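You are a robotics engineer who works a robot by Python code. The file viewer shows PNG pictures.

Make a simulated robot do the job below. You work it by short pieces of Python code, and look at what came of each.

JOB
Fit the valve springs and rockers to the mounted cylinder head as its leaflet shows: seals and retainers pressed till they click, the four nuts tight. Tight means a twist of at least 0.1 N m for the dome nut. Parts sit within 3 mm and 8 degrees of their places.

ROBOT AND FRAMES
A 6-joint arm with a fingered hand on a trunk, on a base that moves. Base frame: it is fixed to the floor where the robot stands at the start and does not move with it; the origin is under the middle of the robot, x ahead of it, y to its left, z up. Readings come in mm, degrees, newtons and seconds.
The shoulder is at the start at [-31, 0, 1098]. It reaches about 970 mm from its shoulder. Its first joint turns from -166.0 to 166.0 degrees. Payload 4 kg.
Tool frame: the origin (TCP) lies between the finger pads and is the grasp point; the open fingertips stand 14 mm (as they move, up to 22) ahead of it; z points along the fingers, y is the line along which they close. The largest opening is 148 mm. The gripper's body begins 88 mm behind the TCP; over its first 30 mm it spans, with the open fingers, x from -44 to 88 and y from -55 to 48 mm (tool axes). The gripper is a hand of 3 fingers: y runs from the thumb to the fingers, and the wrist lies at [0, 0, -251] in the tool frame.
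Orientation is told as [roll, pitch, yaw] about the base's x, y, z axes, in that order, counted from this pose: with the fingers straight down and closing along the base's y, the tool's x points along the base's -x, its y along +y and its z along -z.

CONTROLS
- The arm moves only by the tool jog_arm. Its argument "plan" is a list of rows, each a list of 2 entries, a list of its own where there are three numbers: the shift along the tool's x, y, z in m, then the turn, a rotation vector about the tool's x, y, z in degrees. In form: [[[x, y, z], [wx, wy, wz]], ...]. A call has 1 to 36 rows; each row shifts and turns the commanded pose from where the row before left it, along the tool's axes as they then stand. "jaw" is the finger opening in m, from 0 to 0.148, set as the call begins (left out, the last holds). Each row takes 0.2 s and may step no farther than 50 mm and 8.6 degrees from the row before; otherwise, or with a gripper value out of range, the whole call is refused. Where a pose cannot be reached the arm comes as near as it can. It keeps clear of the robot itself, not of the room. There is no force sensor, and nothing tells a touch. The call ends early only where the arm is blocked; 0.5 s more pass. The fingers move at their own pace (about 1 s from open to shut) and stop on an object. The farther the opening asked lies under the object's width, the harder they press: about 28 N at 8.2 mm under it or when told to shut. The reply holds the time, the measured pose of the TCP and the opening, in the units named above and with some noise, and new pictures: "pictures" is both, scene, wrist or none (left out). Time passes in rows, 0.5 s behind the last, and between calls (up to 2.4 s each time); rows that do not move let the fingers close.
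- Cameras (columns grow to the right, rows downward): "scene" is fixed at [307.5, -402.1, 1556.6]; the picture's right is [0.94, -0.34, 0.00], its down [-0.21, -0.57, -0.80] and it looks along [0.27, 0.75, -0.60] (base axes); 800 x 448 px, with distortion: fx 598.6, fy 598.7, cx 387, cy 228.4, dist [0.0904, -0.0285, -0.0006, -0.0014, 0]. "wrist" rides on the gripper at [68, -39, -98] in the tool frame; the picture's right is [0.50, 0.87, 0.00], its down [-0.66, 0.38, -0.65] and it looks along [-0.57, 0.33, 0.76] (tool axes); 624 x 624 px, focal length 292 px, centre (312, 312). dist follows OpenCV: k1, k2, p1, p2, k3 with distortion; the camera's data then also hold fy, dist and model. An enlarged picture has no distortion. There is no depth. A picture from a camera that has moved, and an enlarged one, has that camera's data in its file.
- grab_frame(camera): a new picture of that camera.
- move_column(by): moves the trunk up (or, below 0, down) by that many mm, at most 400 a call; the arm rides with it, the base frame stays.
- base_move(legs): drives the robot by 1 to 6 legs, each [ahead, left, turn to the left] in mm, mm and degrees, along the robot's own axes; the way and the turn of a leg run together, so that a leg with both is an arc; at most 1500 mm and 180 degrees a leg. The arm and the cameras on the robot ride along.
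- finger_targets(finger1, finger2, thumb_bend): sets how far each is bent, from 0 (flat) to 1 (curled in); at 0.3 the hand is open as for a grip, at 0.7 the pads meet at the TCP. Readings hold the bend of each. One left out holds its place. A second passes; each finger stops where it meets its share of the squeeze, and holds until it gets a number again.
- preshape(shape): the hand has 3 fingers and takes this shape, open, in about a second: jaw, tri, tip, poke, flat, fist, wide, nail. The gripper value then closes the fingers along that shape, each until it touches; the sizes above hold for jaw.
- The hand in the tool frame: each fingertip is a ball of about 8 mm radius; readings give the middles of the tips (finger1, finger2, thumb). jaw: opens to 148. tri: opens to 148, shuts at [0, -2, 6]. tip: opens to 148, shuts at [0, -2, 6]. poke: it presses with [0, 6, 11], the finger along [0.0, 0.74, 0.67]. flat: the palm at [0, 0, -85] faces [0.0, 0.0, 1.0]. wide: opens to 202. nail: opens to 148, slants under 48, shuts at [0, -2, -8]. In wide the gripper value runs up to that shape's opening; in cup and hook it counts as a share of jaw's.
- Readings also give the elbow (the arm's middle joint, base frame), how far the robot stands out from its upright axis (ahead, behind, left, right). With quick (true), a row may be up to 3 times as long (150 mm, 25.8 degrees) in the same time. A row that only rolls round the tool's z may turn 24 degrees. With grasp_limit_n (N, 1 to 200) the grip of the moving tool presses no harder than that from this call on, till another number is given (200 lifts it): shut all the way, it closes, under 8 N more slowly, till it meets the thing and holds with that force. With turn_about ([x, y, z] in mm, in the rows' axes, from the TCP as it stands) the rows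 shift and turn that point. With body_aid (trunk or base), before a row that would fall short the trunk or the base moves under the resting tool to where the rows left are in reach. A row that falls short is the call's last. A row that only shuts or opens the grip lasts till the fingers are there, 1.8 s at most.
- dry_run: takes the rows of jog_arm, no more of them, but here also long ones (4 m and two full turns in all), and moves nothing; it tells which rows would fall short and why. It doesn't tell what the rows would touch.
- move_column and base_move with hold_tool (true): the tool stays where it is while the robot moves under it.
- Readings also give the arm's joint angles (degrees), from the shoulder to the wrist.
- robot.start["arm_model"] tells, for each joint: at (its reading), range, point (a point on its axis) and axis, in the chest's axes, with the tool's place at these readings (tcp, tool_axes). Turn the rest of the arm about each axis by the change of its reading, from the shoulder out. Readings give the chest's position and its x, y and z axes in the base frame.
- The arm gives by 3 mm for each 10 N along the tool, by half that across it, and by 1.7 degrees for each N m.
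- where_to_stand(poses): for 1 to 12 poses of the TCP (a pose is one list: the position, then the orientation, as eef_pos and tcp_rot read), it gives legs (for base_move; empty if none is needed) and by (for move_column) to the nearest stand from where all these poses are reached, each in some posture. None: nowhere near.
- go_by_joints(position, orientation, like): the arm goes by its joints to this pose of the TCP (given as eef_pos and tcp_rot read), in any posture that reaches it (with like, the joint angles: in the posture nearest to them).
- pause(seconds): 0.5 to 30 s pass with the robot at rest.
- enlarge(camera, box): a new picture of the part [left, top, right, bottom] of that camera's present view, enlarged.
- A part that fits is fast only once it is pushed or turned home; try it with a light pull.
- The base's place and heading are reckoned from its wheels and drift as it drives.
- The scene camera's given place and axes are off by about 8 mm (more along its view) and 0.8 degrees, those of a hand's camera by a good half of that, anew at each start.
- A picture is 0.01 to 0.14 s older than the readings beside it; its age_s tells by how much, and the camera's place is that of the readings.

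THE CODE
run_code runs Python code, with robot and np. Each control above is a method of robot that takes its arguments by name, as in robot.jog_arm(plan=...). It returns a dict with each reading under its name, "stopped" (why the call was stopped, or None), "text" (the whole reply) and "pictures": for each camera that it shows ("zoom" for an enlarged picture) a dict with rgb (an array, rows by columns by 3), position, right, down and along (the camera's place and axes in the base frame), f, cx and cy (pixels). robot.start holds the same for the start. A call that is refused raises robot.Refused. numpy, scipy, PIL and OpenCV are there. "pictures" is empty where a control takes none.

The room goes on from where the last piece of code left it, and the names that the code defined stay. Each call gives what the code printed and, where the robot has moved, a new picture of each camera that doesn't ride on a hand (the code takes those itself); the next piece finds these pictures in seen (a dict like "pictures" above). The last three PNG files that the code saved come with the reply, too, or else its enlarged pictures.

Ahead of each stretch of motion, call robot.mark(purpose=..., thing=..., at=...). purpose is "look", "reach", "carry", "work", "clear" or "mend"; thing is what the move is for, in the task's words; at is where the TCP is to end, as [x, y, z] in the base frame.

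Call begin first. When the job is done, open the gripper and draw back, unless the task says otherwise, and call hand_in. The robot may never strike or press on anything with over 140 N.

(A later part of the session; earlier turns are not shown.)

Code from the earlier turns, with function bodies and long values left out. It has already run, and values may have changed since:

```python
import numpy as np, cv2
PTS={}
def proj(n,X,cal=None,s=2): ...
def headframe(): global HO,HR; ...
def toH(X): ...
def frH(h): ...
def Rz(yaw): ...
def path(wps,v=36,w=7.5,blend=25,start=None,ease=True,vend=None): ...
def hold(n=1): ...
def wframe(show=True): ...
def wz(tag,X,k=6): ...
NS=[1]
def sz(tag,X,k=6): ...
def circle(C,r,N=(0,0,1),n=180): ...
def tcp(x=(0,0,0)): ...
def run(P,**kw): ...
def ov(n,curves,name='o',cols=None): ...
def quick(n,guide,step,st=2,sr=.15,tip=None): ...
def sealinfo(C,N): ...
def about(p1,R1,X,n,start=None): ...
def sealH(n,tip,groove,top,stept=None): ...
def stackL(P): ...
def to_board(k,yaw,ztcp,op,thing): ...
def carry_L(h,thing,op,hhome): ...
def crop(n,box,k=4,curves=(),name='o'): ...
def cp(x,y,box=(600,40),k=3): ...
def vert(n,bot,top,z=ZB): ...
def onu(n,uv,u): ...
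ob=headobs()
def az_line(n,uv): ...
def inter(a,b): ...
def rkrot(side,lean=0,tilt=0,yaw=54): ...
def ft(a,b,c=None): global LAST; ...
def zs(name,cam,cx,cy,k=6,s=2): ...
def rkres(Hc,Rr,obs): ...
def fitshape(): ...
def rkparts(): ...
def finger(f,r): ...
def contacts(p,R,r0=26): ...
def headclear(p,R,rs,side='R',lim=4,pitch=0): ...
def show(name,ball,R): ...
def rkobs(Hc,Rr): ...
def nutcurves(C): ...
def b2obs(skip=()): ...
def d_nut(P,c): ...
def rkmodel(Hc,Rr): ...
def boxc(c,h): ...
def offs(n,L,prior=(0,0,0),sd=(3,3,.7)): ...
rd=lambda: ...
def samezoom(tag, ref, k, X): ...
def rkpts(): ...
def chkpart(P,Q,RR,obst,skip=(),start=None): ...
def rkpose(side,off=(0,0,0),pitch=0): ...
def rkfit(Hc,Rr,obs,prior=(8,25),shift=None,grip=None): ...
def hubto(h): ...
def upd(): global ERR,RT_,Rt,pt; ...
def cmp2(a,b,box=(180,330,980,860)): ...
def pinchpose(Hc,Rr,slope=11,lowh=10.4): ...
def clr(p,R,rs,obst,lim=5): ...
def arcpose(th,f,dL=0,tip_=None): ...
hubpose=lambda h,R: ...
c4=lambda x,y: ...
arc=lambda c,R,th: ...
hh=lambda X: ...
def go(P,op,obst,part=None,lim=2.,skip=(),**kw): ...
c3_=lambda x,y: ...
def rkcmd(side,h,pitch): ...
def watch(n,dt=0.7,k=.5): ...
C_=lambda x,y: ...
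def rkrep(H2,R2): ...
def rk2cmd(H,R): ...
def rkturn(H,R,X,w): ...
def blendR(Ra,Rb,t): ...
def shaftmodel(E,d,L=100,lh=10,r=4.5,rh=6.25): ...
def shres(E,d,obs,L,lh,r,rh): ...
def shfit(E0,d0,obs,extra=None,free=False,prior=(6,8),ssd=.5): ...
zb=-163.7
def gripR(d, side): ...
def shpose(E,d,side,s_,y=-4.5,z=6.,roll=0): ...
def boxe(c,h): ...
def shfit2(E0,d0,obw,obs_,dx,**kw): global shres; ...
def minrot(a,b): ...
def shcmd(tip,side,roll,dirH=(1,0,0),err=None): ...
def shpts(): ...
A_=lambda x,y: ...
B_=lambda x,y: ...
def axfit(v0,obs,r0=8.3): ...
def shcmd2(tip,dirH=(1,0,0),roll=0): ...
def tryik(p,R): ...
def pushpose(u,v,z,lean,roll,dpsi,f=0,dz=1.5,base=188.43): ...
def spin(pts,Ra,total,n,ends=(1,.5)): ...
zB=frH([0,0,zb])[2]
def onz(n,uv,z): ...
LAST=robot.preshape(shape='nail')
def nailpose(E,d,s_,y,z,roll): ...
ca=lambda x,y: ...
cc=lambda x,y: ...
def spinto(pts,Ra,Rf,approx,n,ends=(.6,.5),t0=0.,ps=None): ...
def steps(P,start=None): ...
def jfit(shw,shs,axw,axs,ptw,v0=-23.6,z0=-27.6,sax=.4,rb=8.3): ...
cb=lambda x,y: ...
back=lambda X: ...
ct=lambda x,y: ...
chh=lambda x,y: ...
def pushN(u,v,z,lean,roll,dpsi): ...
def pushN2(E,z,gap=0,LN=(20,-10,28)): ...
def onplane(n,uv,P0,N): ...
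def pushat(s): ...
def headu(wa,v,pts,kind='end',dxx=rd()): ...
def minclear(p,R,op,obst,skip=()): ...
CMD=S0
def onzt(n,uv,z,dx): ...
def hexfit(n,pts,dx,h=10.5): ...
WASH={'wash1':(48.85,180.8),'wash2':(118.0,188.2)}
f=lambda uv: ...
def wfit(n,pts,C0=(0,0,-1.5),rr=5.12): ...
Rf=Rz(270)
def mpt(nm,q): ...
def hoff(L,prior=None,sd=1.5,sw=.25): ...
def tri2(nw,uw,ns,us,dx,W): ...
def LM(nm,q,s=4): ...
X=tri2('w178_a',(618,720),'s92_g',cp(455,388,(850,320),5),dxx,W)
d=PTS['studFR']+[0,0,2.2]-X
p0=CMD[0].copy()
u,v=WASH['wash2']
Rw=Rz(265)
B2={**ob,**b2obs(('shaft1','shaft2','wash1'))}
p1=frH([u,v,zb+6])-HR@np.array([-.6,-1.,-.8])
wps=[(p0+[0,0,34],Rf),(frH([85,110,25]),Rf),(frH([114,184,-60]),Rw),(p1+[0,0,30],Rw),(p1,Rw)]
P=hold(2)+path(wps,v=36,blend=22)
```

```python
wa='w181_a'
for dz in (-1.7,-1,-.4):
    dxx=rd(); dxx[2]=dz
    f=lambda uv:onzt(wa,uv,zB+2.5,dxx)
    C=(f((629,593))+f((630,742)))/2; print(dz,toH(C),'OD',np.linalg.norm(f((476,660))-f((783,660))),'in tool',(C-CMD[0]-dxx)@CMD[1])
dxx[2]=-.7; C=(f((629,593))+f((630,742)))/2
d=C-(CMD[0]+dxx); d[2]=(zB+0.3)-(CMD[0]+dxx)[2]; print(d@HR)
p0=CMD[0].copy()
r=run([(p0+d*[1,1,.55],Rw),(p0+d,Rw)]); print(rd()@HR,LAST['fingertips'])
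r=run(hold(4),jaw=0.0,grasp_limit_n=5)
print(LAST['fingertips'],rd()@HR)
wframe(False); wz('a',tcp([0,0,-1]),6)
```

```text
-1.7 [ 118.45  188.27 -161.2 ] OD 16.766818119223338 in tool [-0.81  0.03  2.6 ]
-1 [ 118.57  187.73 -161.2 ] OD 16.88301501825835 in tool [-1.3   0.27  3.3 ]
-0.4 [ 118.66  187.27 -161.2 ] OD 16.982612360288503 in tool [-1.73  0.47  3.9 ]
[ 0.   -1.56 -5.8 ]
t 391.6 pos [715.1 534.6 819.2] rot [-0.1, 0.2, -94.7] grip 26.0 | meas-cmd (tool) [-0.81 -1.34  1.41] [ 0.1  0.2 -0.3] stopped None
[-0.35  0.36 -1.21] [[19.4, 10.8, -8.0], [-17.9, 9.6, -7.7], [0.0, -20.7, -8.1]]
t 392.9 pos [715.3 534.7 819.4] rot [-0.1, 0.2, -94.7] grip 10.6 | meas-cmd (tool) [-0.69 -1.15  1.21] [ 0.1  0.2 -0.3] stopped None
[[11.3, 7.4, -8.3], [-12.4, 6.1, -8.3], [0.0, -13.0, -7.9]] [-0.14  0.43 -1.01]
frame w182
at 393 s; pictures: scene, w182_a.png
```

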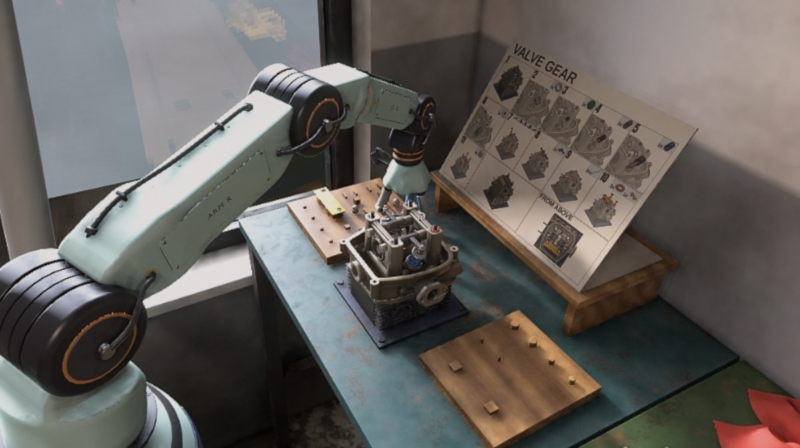

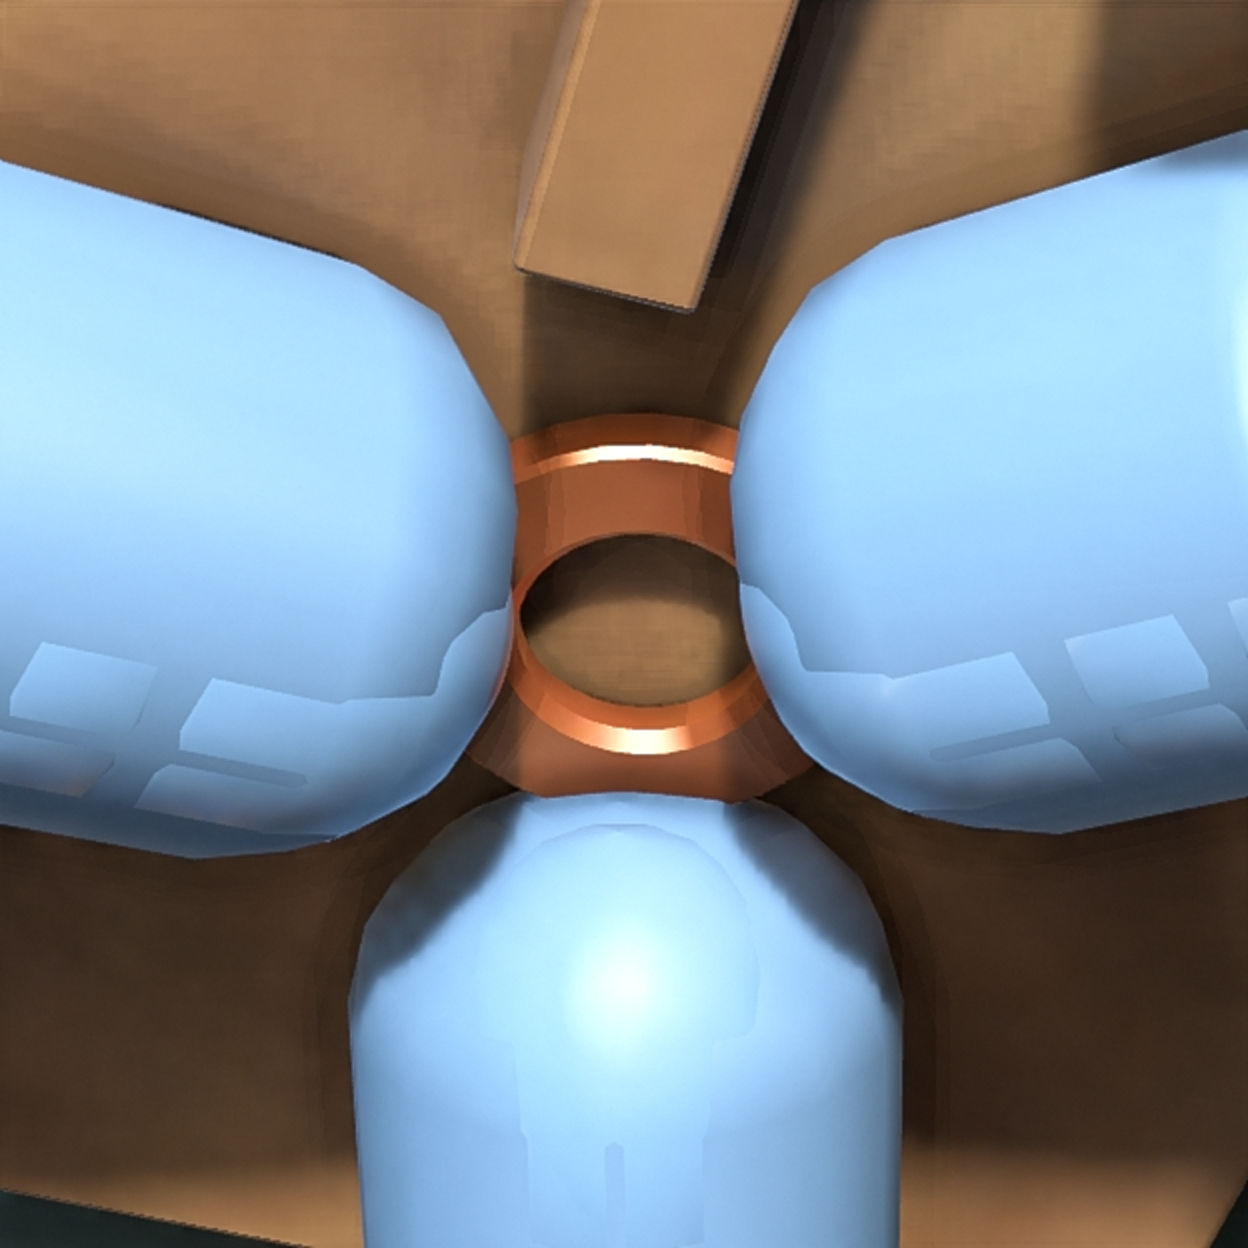

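```python
p0=CMD[0].copy(); Rf=Rz(270)
ph=PTS['studFL']+[0,0,4.5]-HR@np.array([-.7,-1.2,-1.6])
P=[(p0+[0,0,z],Rw) for z in (4,12,22)]
wps=[(frH([108,178,-70]),Rw),(frH([75,110,22]),Rf),(ph+[0,0,18]+HR@[3,7,0],Rf),(ph,Rf)]
P+=path(wps,v=36,blend=22,start=P[-1]); print([toH(p).round(0).tolist() for p,_ in P])
robot.mark(purpose='carry',thing='second copper washer',at=frH([37.1,40,-10]).round(0).tolist())
r=go(P,11,B2,skip=('wash2','board2'),lim=4)
print(LAST['fingertips'],rd()@HR)
wframe(False); wz('a',frH([37.1,40,0]),6); sz('g',frH([20,20,0]),6); q=proj('s%d_g'%NS[0],PTS['studFL']); bx=(int(q[0])-100,int(q[1])-130); print(bx)
crop('s%d_g'%NS[0],(*bx,bx[0]+200,bx[1]+240),5,[],'c95')
```

```text
[[119.0, 188.0, -159.0], [119.0, 188.0, -151.0], [119.0, 188.0, -141.0], [117.0, 186.0, -129.0], [112.0, 182.0, -98.0], [107.0, 174.0, -68.0], [98.0, 158.0, -42.0], [89.0, 139.0, -17.0], [80.0, 120.0, 8.0], [68.0, 97.0, 22.0], [52.0, 69.0, 23.0], [40.0, 47.0, 15.0], [38.0, 41.0, 6.0]]
rows 13 least clearance (6.2, 'bar2:f0.0', 0)
t 395.9 pos [657.4 377.2 987.2] rot [0.0, -0.2, -90.3] grip 10.6 | meas-cmd (tool) [-1.4  -0.57  2.23] [ 0.  -0.2  0.3] stopped None
[[11.3, 7.4, -8.3], [-12.4, 6.1, -8.3], [0.0, -13.0, -7.9]] [ 0.37 -0.46 -2.03]
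frame w183
s95_g
(732, 215)
at 396 s; pictures: scene, w183_a.png, s95_g.png, c95.png
```

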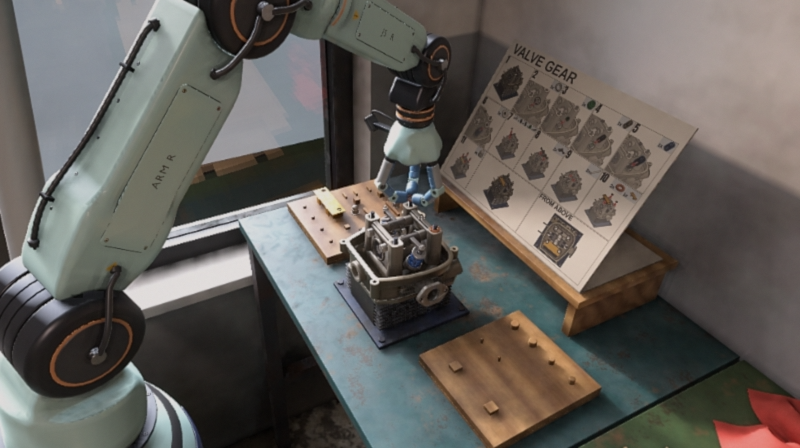

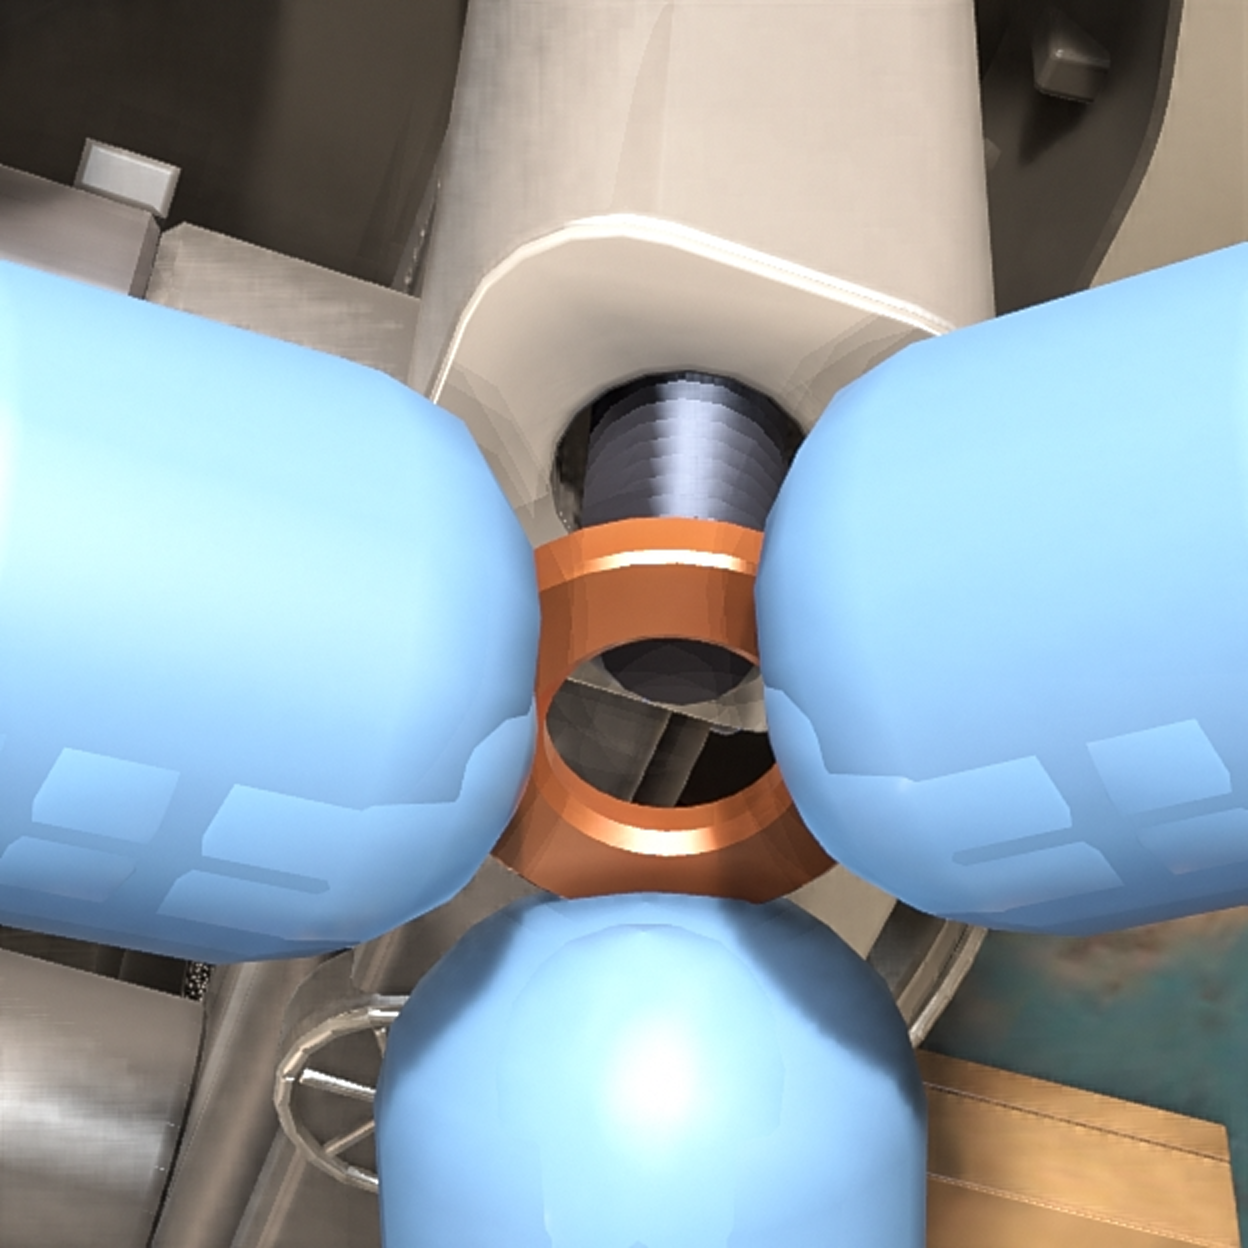

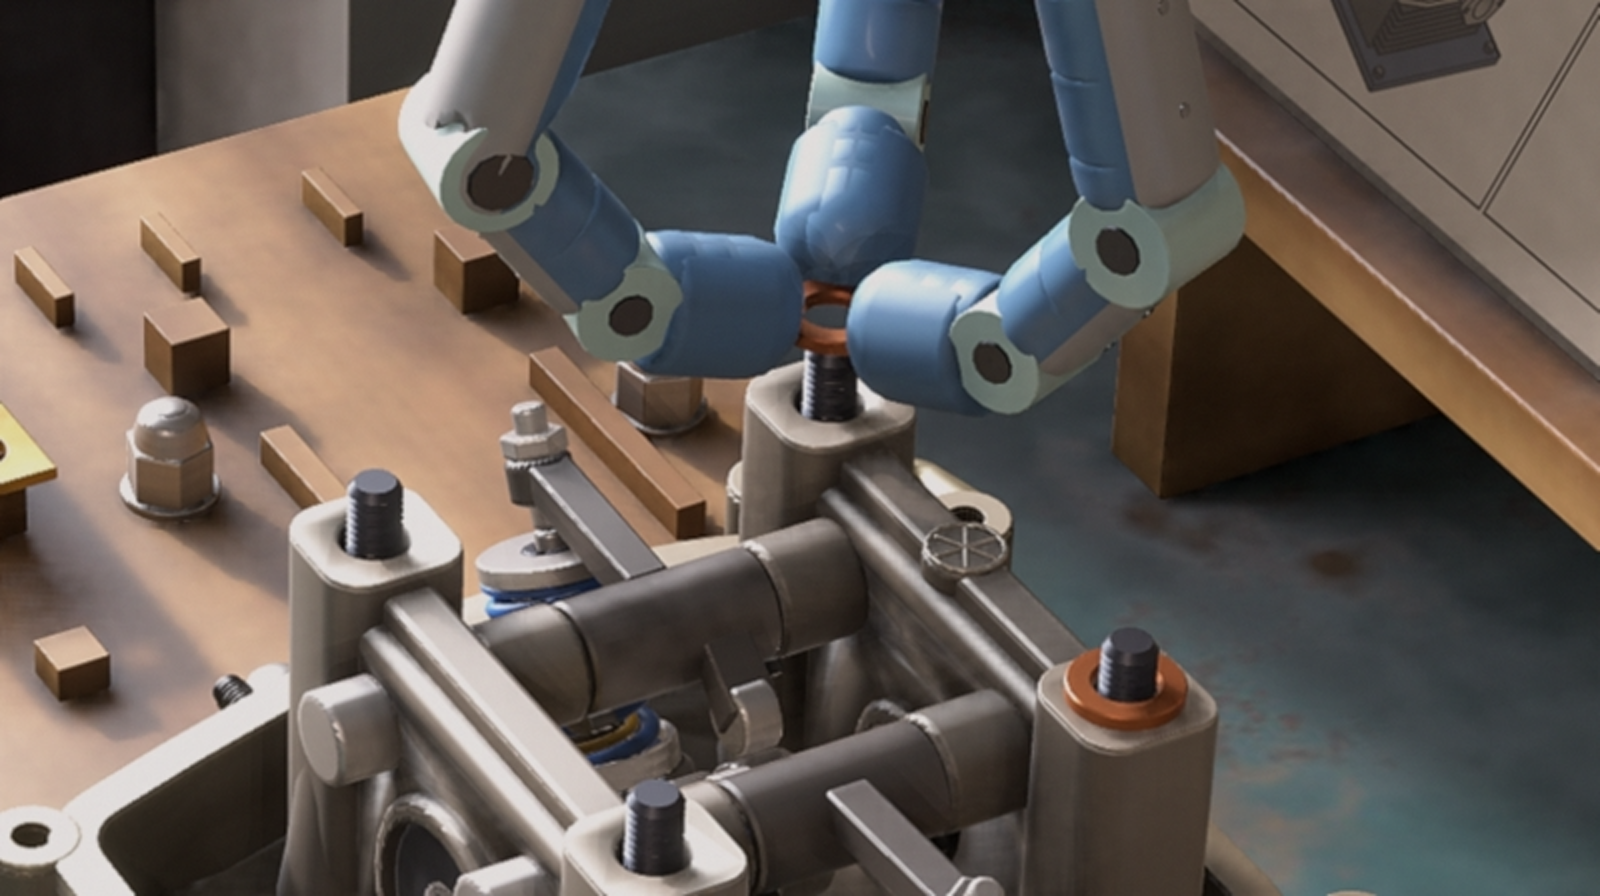

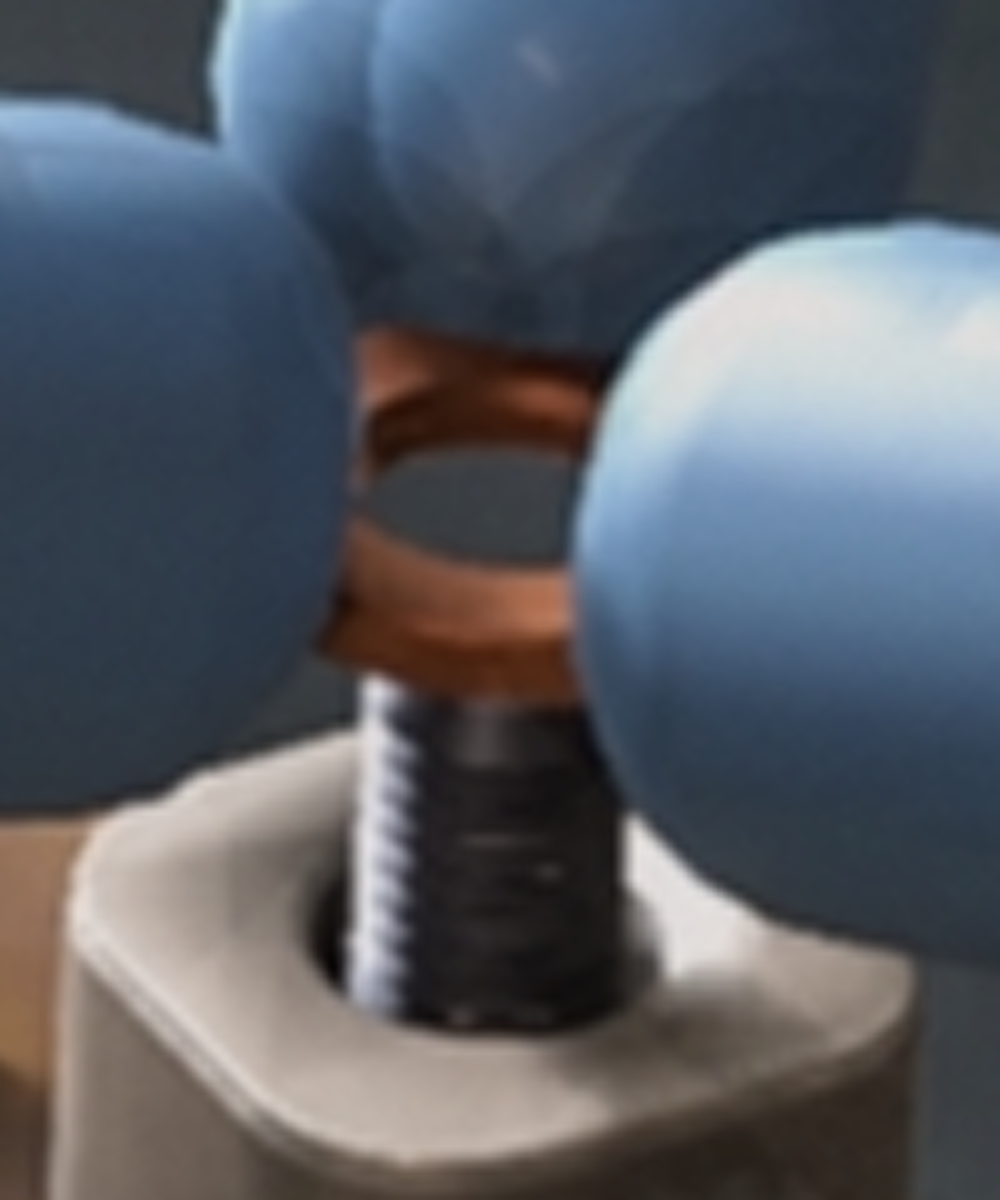

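```python
dxx,W=hoff([('w183_a',PTS['studFL'],(675,637),4),('w183_a',PTS['studFL']-[0,0,11],(684,473),8)])
X=tri2('w183_a',(668,722),'s95_g',cp(505,506,bx,5),dxx,W)
p0=CMD[0].copy(); d=PTS['studFL']-X; print(d@HR); h=-d[2]
assert np.hypot(*d[:2])<2
P=[(p0+d*[1,1,0]+[0,0,-z],Rf) for z in (h-2.5,h+.5,h+3.5,h+6.5,h+8.8)]
r=run(P)
print(LAST['fingertips'],rd()@HR)
wframe(False); wz('a',frH([37.1,40,-8]),6)
```

```text
hand offset (H) [-1.65 -1.27 -1.62] turn [ 0.01  0.02 -0.  ] sd [0.41 0.8  1.18] res [-0.1  0.3 -0.1 -0.6]
point (H) [36.88 40.16  5.17] gap 0.04 in tool [ 0.33  0.75 -0.67]
[ 0.15 -0.15 -5.15]
t 397.2 pos [656.5 376.3 974.2] rot [0.0, -0.3, -90.3] grip 10.8 | meas-cmd (tool) [-2.17 -1.64  1.28] [ 0.  -0.3  0.3] stopped None
[[11.3, 7.4, -8.3], [-12.4, 6.1, -8.3], [0.0, -13.0, -7.9]] [-0.81 -1.07 -1.08]
frame w184
at 397 s; pictures: scene, w184_a.png
```

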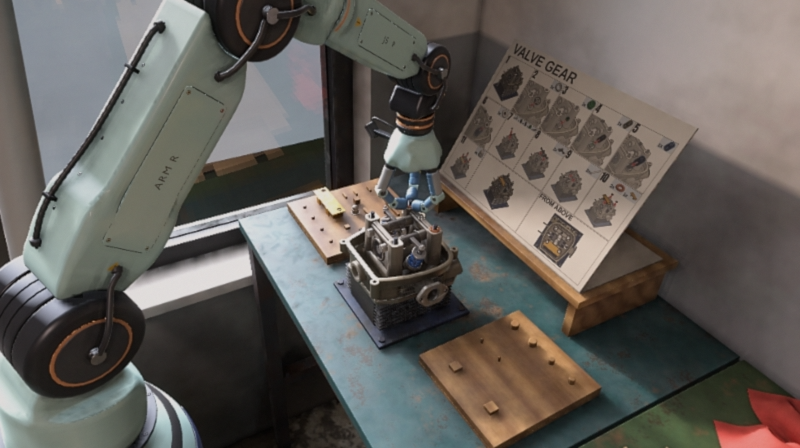

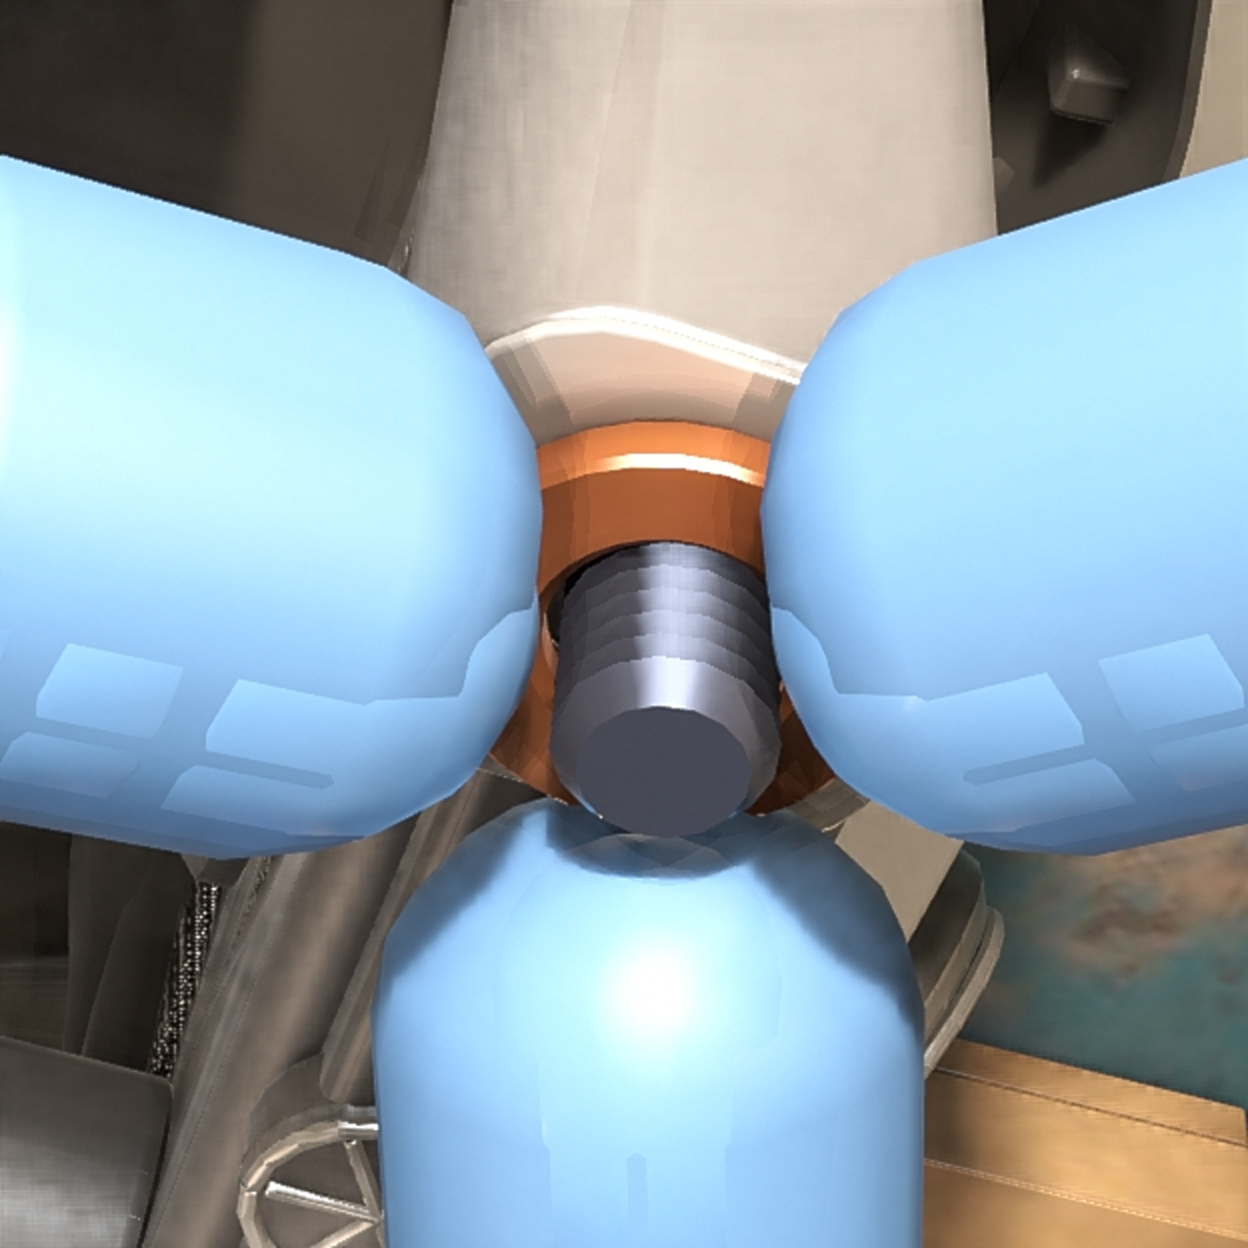

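```python
sz('p',frH([-5,300,-150]),6)
PL=lambda du,dv,z:frH([du,dv,z])
pm=[np.array([PL(-20.4,249,-144.7),PL(10.5,249,-144.7),PL(10.5,351.5,-144.7),PL(-20.4,351.5,-144.7),PL(-20.4,249,-144.7)]),circle(PL(.4,259.2,-144.7),4.7,[0,0,1]),circle(PL(.4,340.4,-144.7),4.7,[0,0,1])]
crop('s%d_p'%NS[0],(560,230,1060,660),3,pm,'c96')
ov('w155_p',pm,'o155p')
```

```text
s96_p
at 397 s; pictures: s96_p.png, c96.png, o155p.png
```

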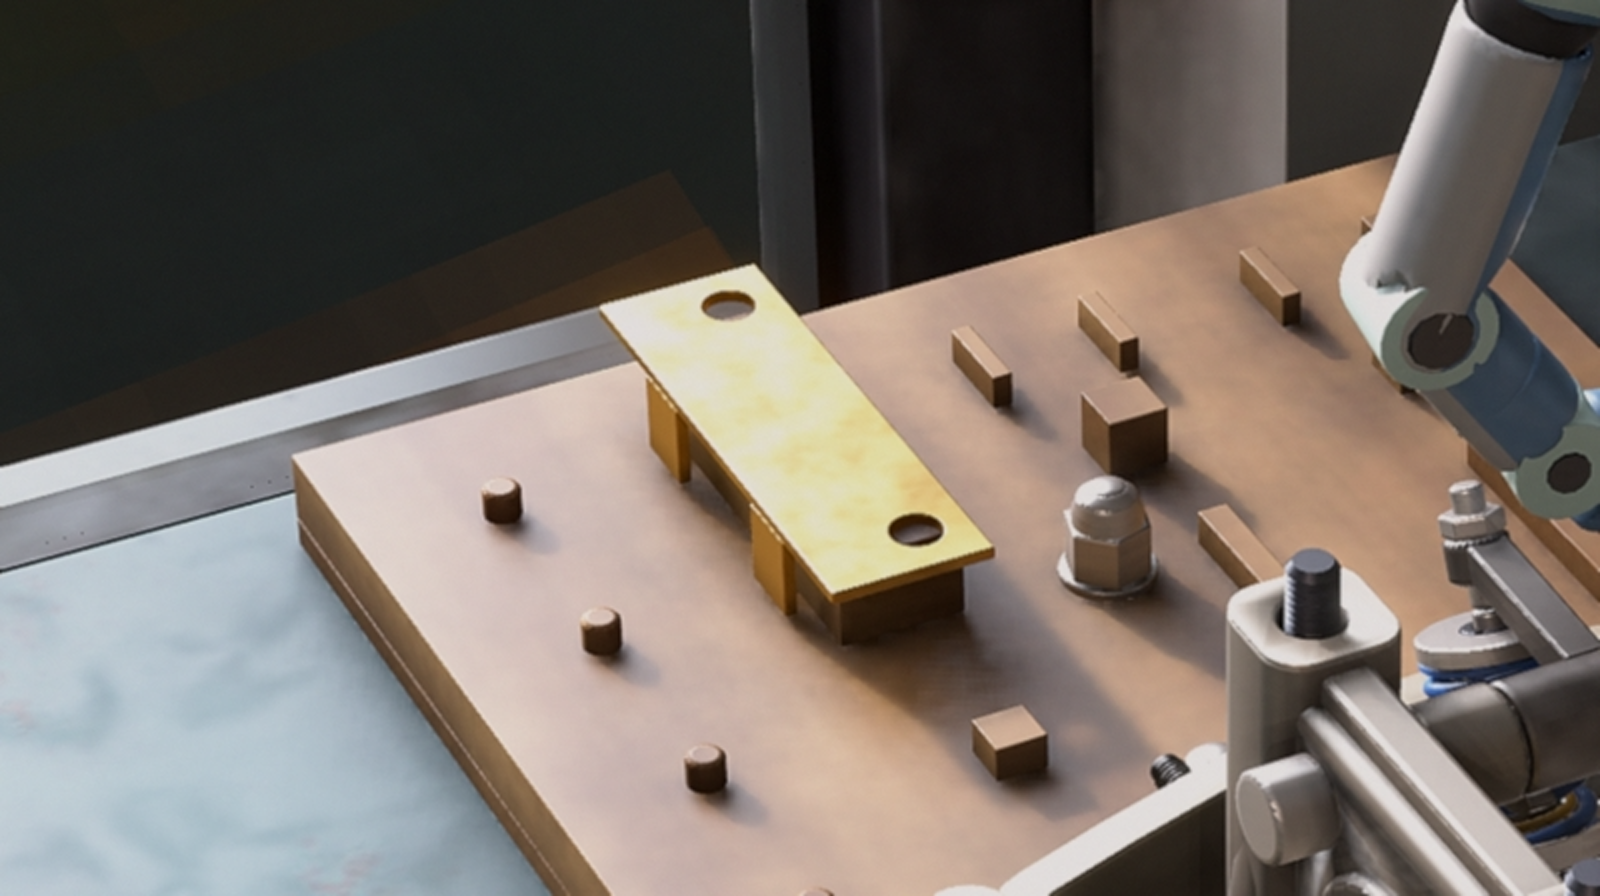

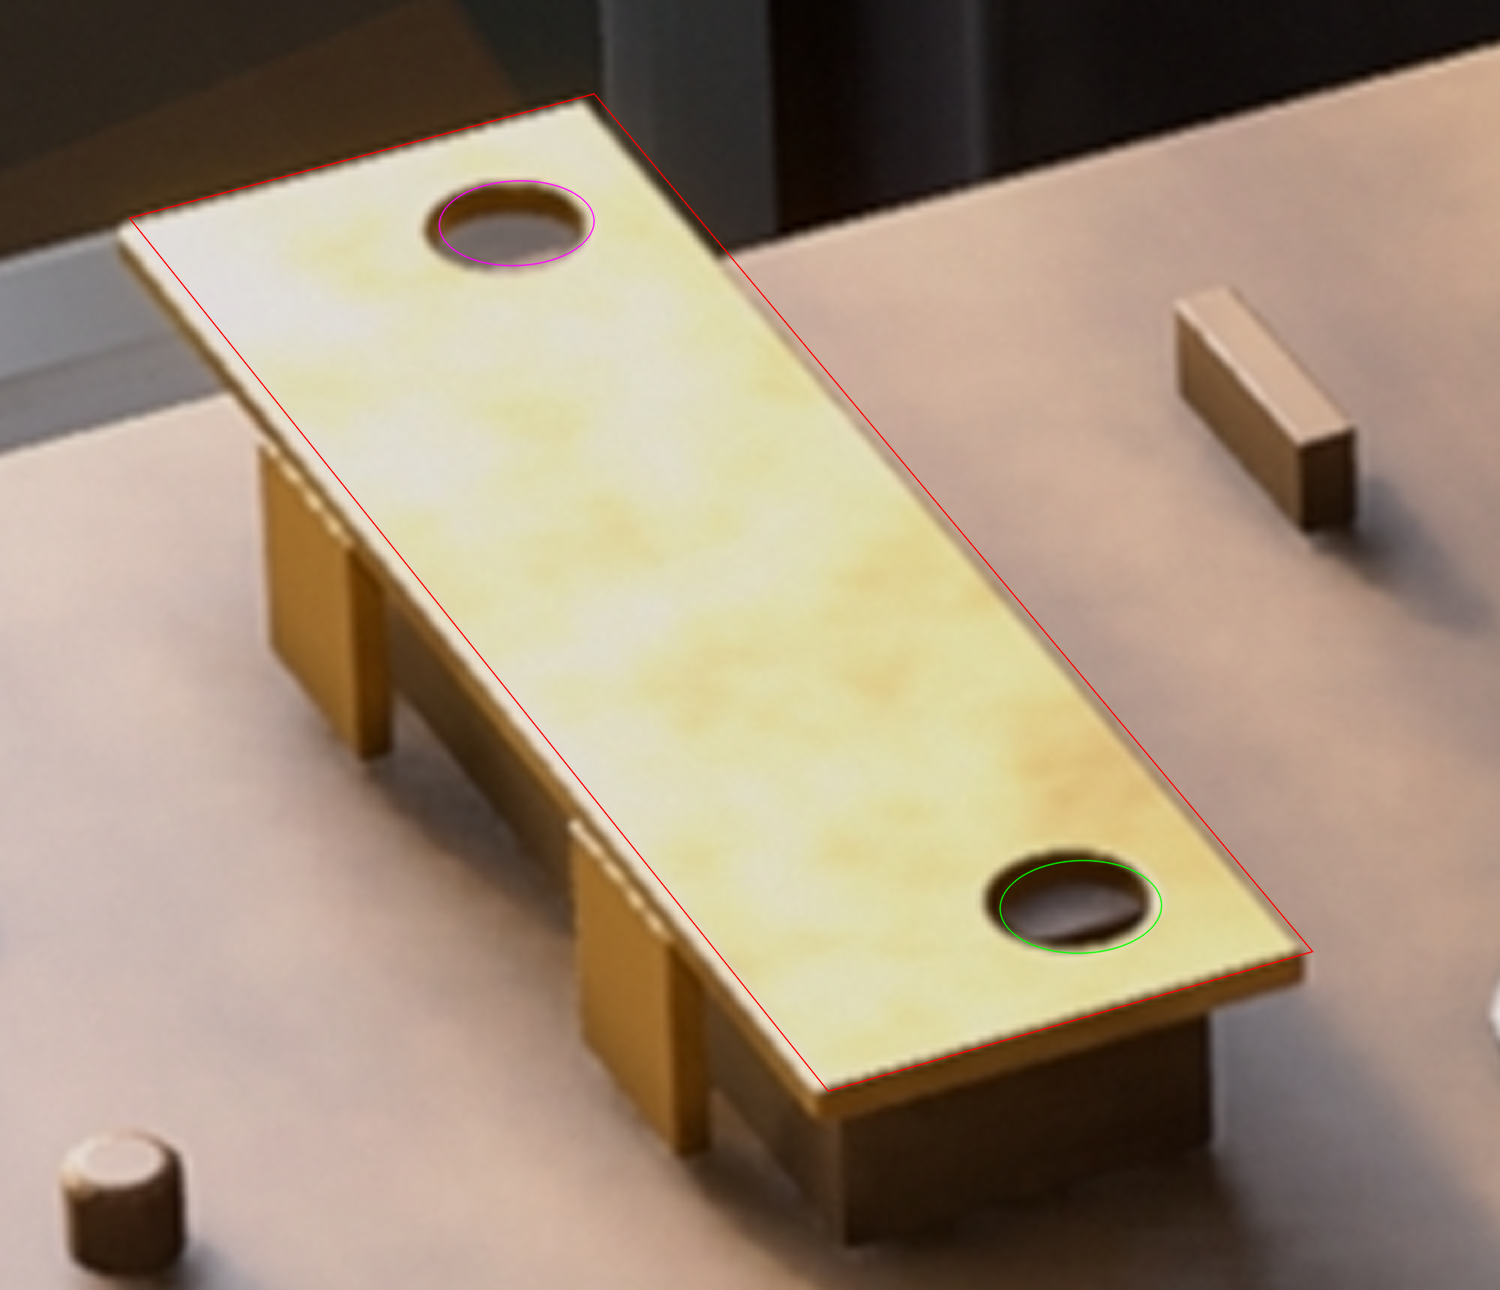

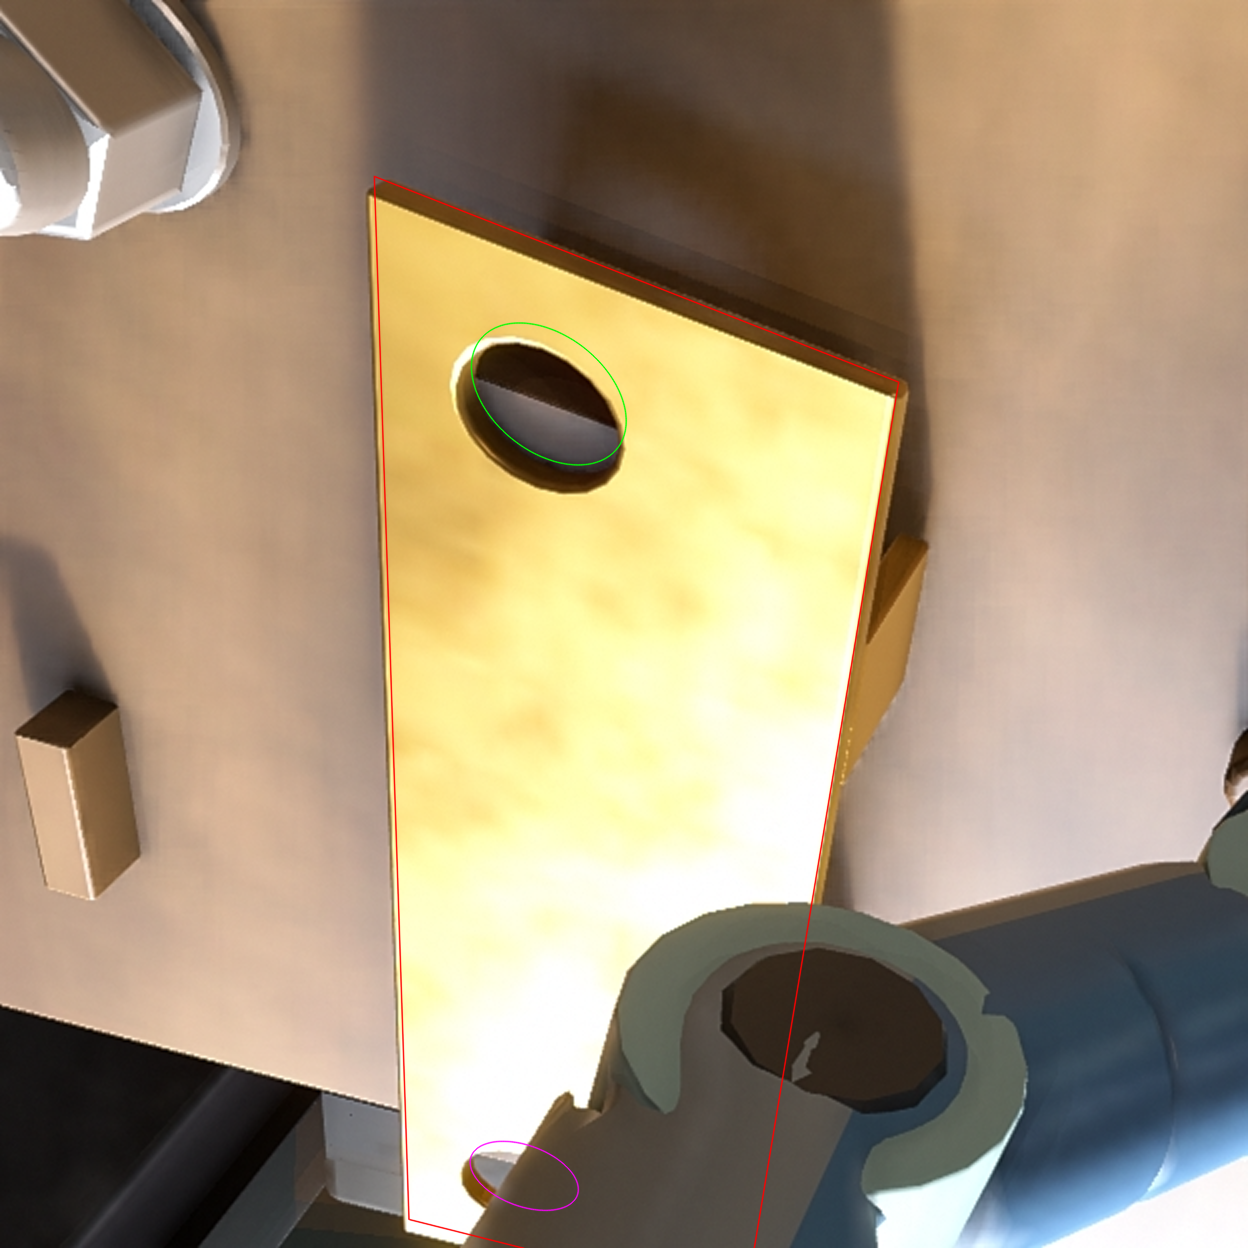

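```python
p0=CMD[0].copy(); Rp=Rz(278.43)
B2={**ob,**b2obs(('shaft1','shaft2','wash1','wash2'))}
wps=[(p0+[0,0,32],CMD[1]),(frH([25,140,22]),Rp),(frH([10,235,-35]),Rp)]
P=hold(2)+path(wps,v=36,blend=22); print([toH(p).round(0).tolist() for p,_ in P])
robot.mark(purpose='clear',thing='second copper washer',at=P[-1][0].round(0).tolist())
SHAPE='jaw'; print('open jaw clearance',minclear(P[-1][0],Rp,148,B2)); SHAPE='nail'
r=go(P,24,B2,skip=('towerFL','studFL','wall1'),jaw=0.024)
robot.mark(purpose='reach',thing='yellow plate',at=frH([2.3,300,-140]).round(0).tolist())
LAST=robot.preshape(shape='jaw'); SHAPE='jaw'; print(LAST['fingertips'],rd())
ph=frH([2.3,301,-145.7+6+20])
P=path([(ph+HR@[0,-4,22],Rp),(ph,Rp)],v=24,blend=20); print([toH(p).round(0).tolist() for p,_ in P])
r=go(P,100,B2,jaw=0.062,grasp_limit_n=10)
print(LAST['fingertips'],rd()@HR)
wframe(); sz('g',frH([20,10,0]),6); sz('p',frH([-5,300,-150]),6)
```

```text
[[38.0, 41.0, -8.0], [38.0, 41.0, -8.0], [38.0, 41.0, 7.0], [36.0, 59.0, 24.0], [31.0, 95.0, 23.0], [26.0, 130.0, 21.0], [22.0, 162.0, 9.0], [17.0, 192.0, -9.0], [12.0, 222.0, -27.0], [10.0, 235.0, -35.0]]
open jaw clearance (47.0, 'rim')
rows 10 least clearance (13.6, 'rockerL:f2.0', 0)
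t 400.3 pos [599.1 564.6 948.5] rot [0.0, -0.4, -81.5] grip 24.1 | meas-cmd (tool) [-1.16 -3.23 -0.19] [-0.   -0.4  -0.07] stopped None
[[69.4, 40.4, 7.0], [-70.4, 40.5, 7.1], [0.1, -80.2, 6.7]] [-2.13 -0.12  0.19]
[[9.0, 239.0, -39.0], [8.0, 251.0, -52.0], [6.0, 266.0, -67.0], [4.0, 282.0, -82.0], [3.0, 294.0, -99.0], [2.0, 300.0, -114.0], [2.0, 301.0, -120.0]]
rows 7 least clearance (12.4, 'nutA:f1.0', 6)
t 403.1 pos [585.2 629.5 862.5] rot [0.2, -0.3, -81.6] grip 63.6 | meas-cmd (tool) [-0.93  0.23  1.11] [-0.2  -0.3   0.03] stopped None
[[32.0, 19.4, 5.7], [-32.3, 20.4, 6.3], [-0.3, -41.7, 6.8]] [ 1.36 -0.08 -0.91]
frame w185
s97_g
s98_p
at 403 s; pictures: scene, w185.png, s97_g.png, s98_p.png
```

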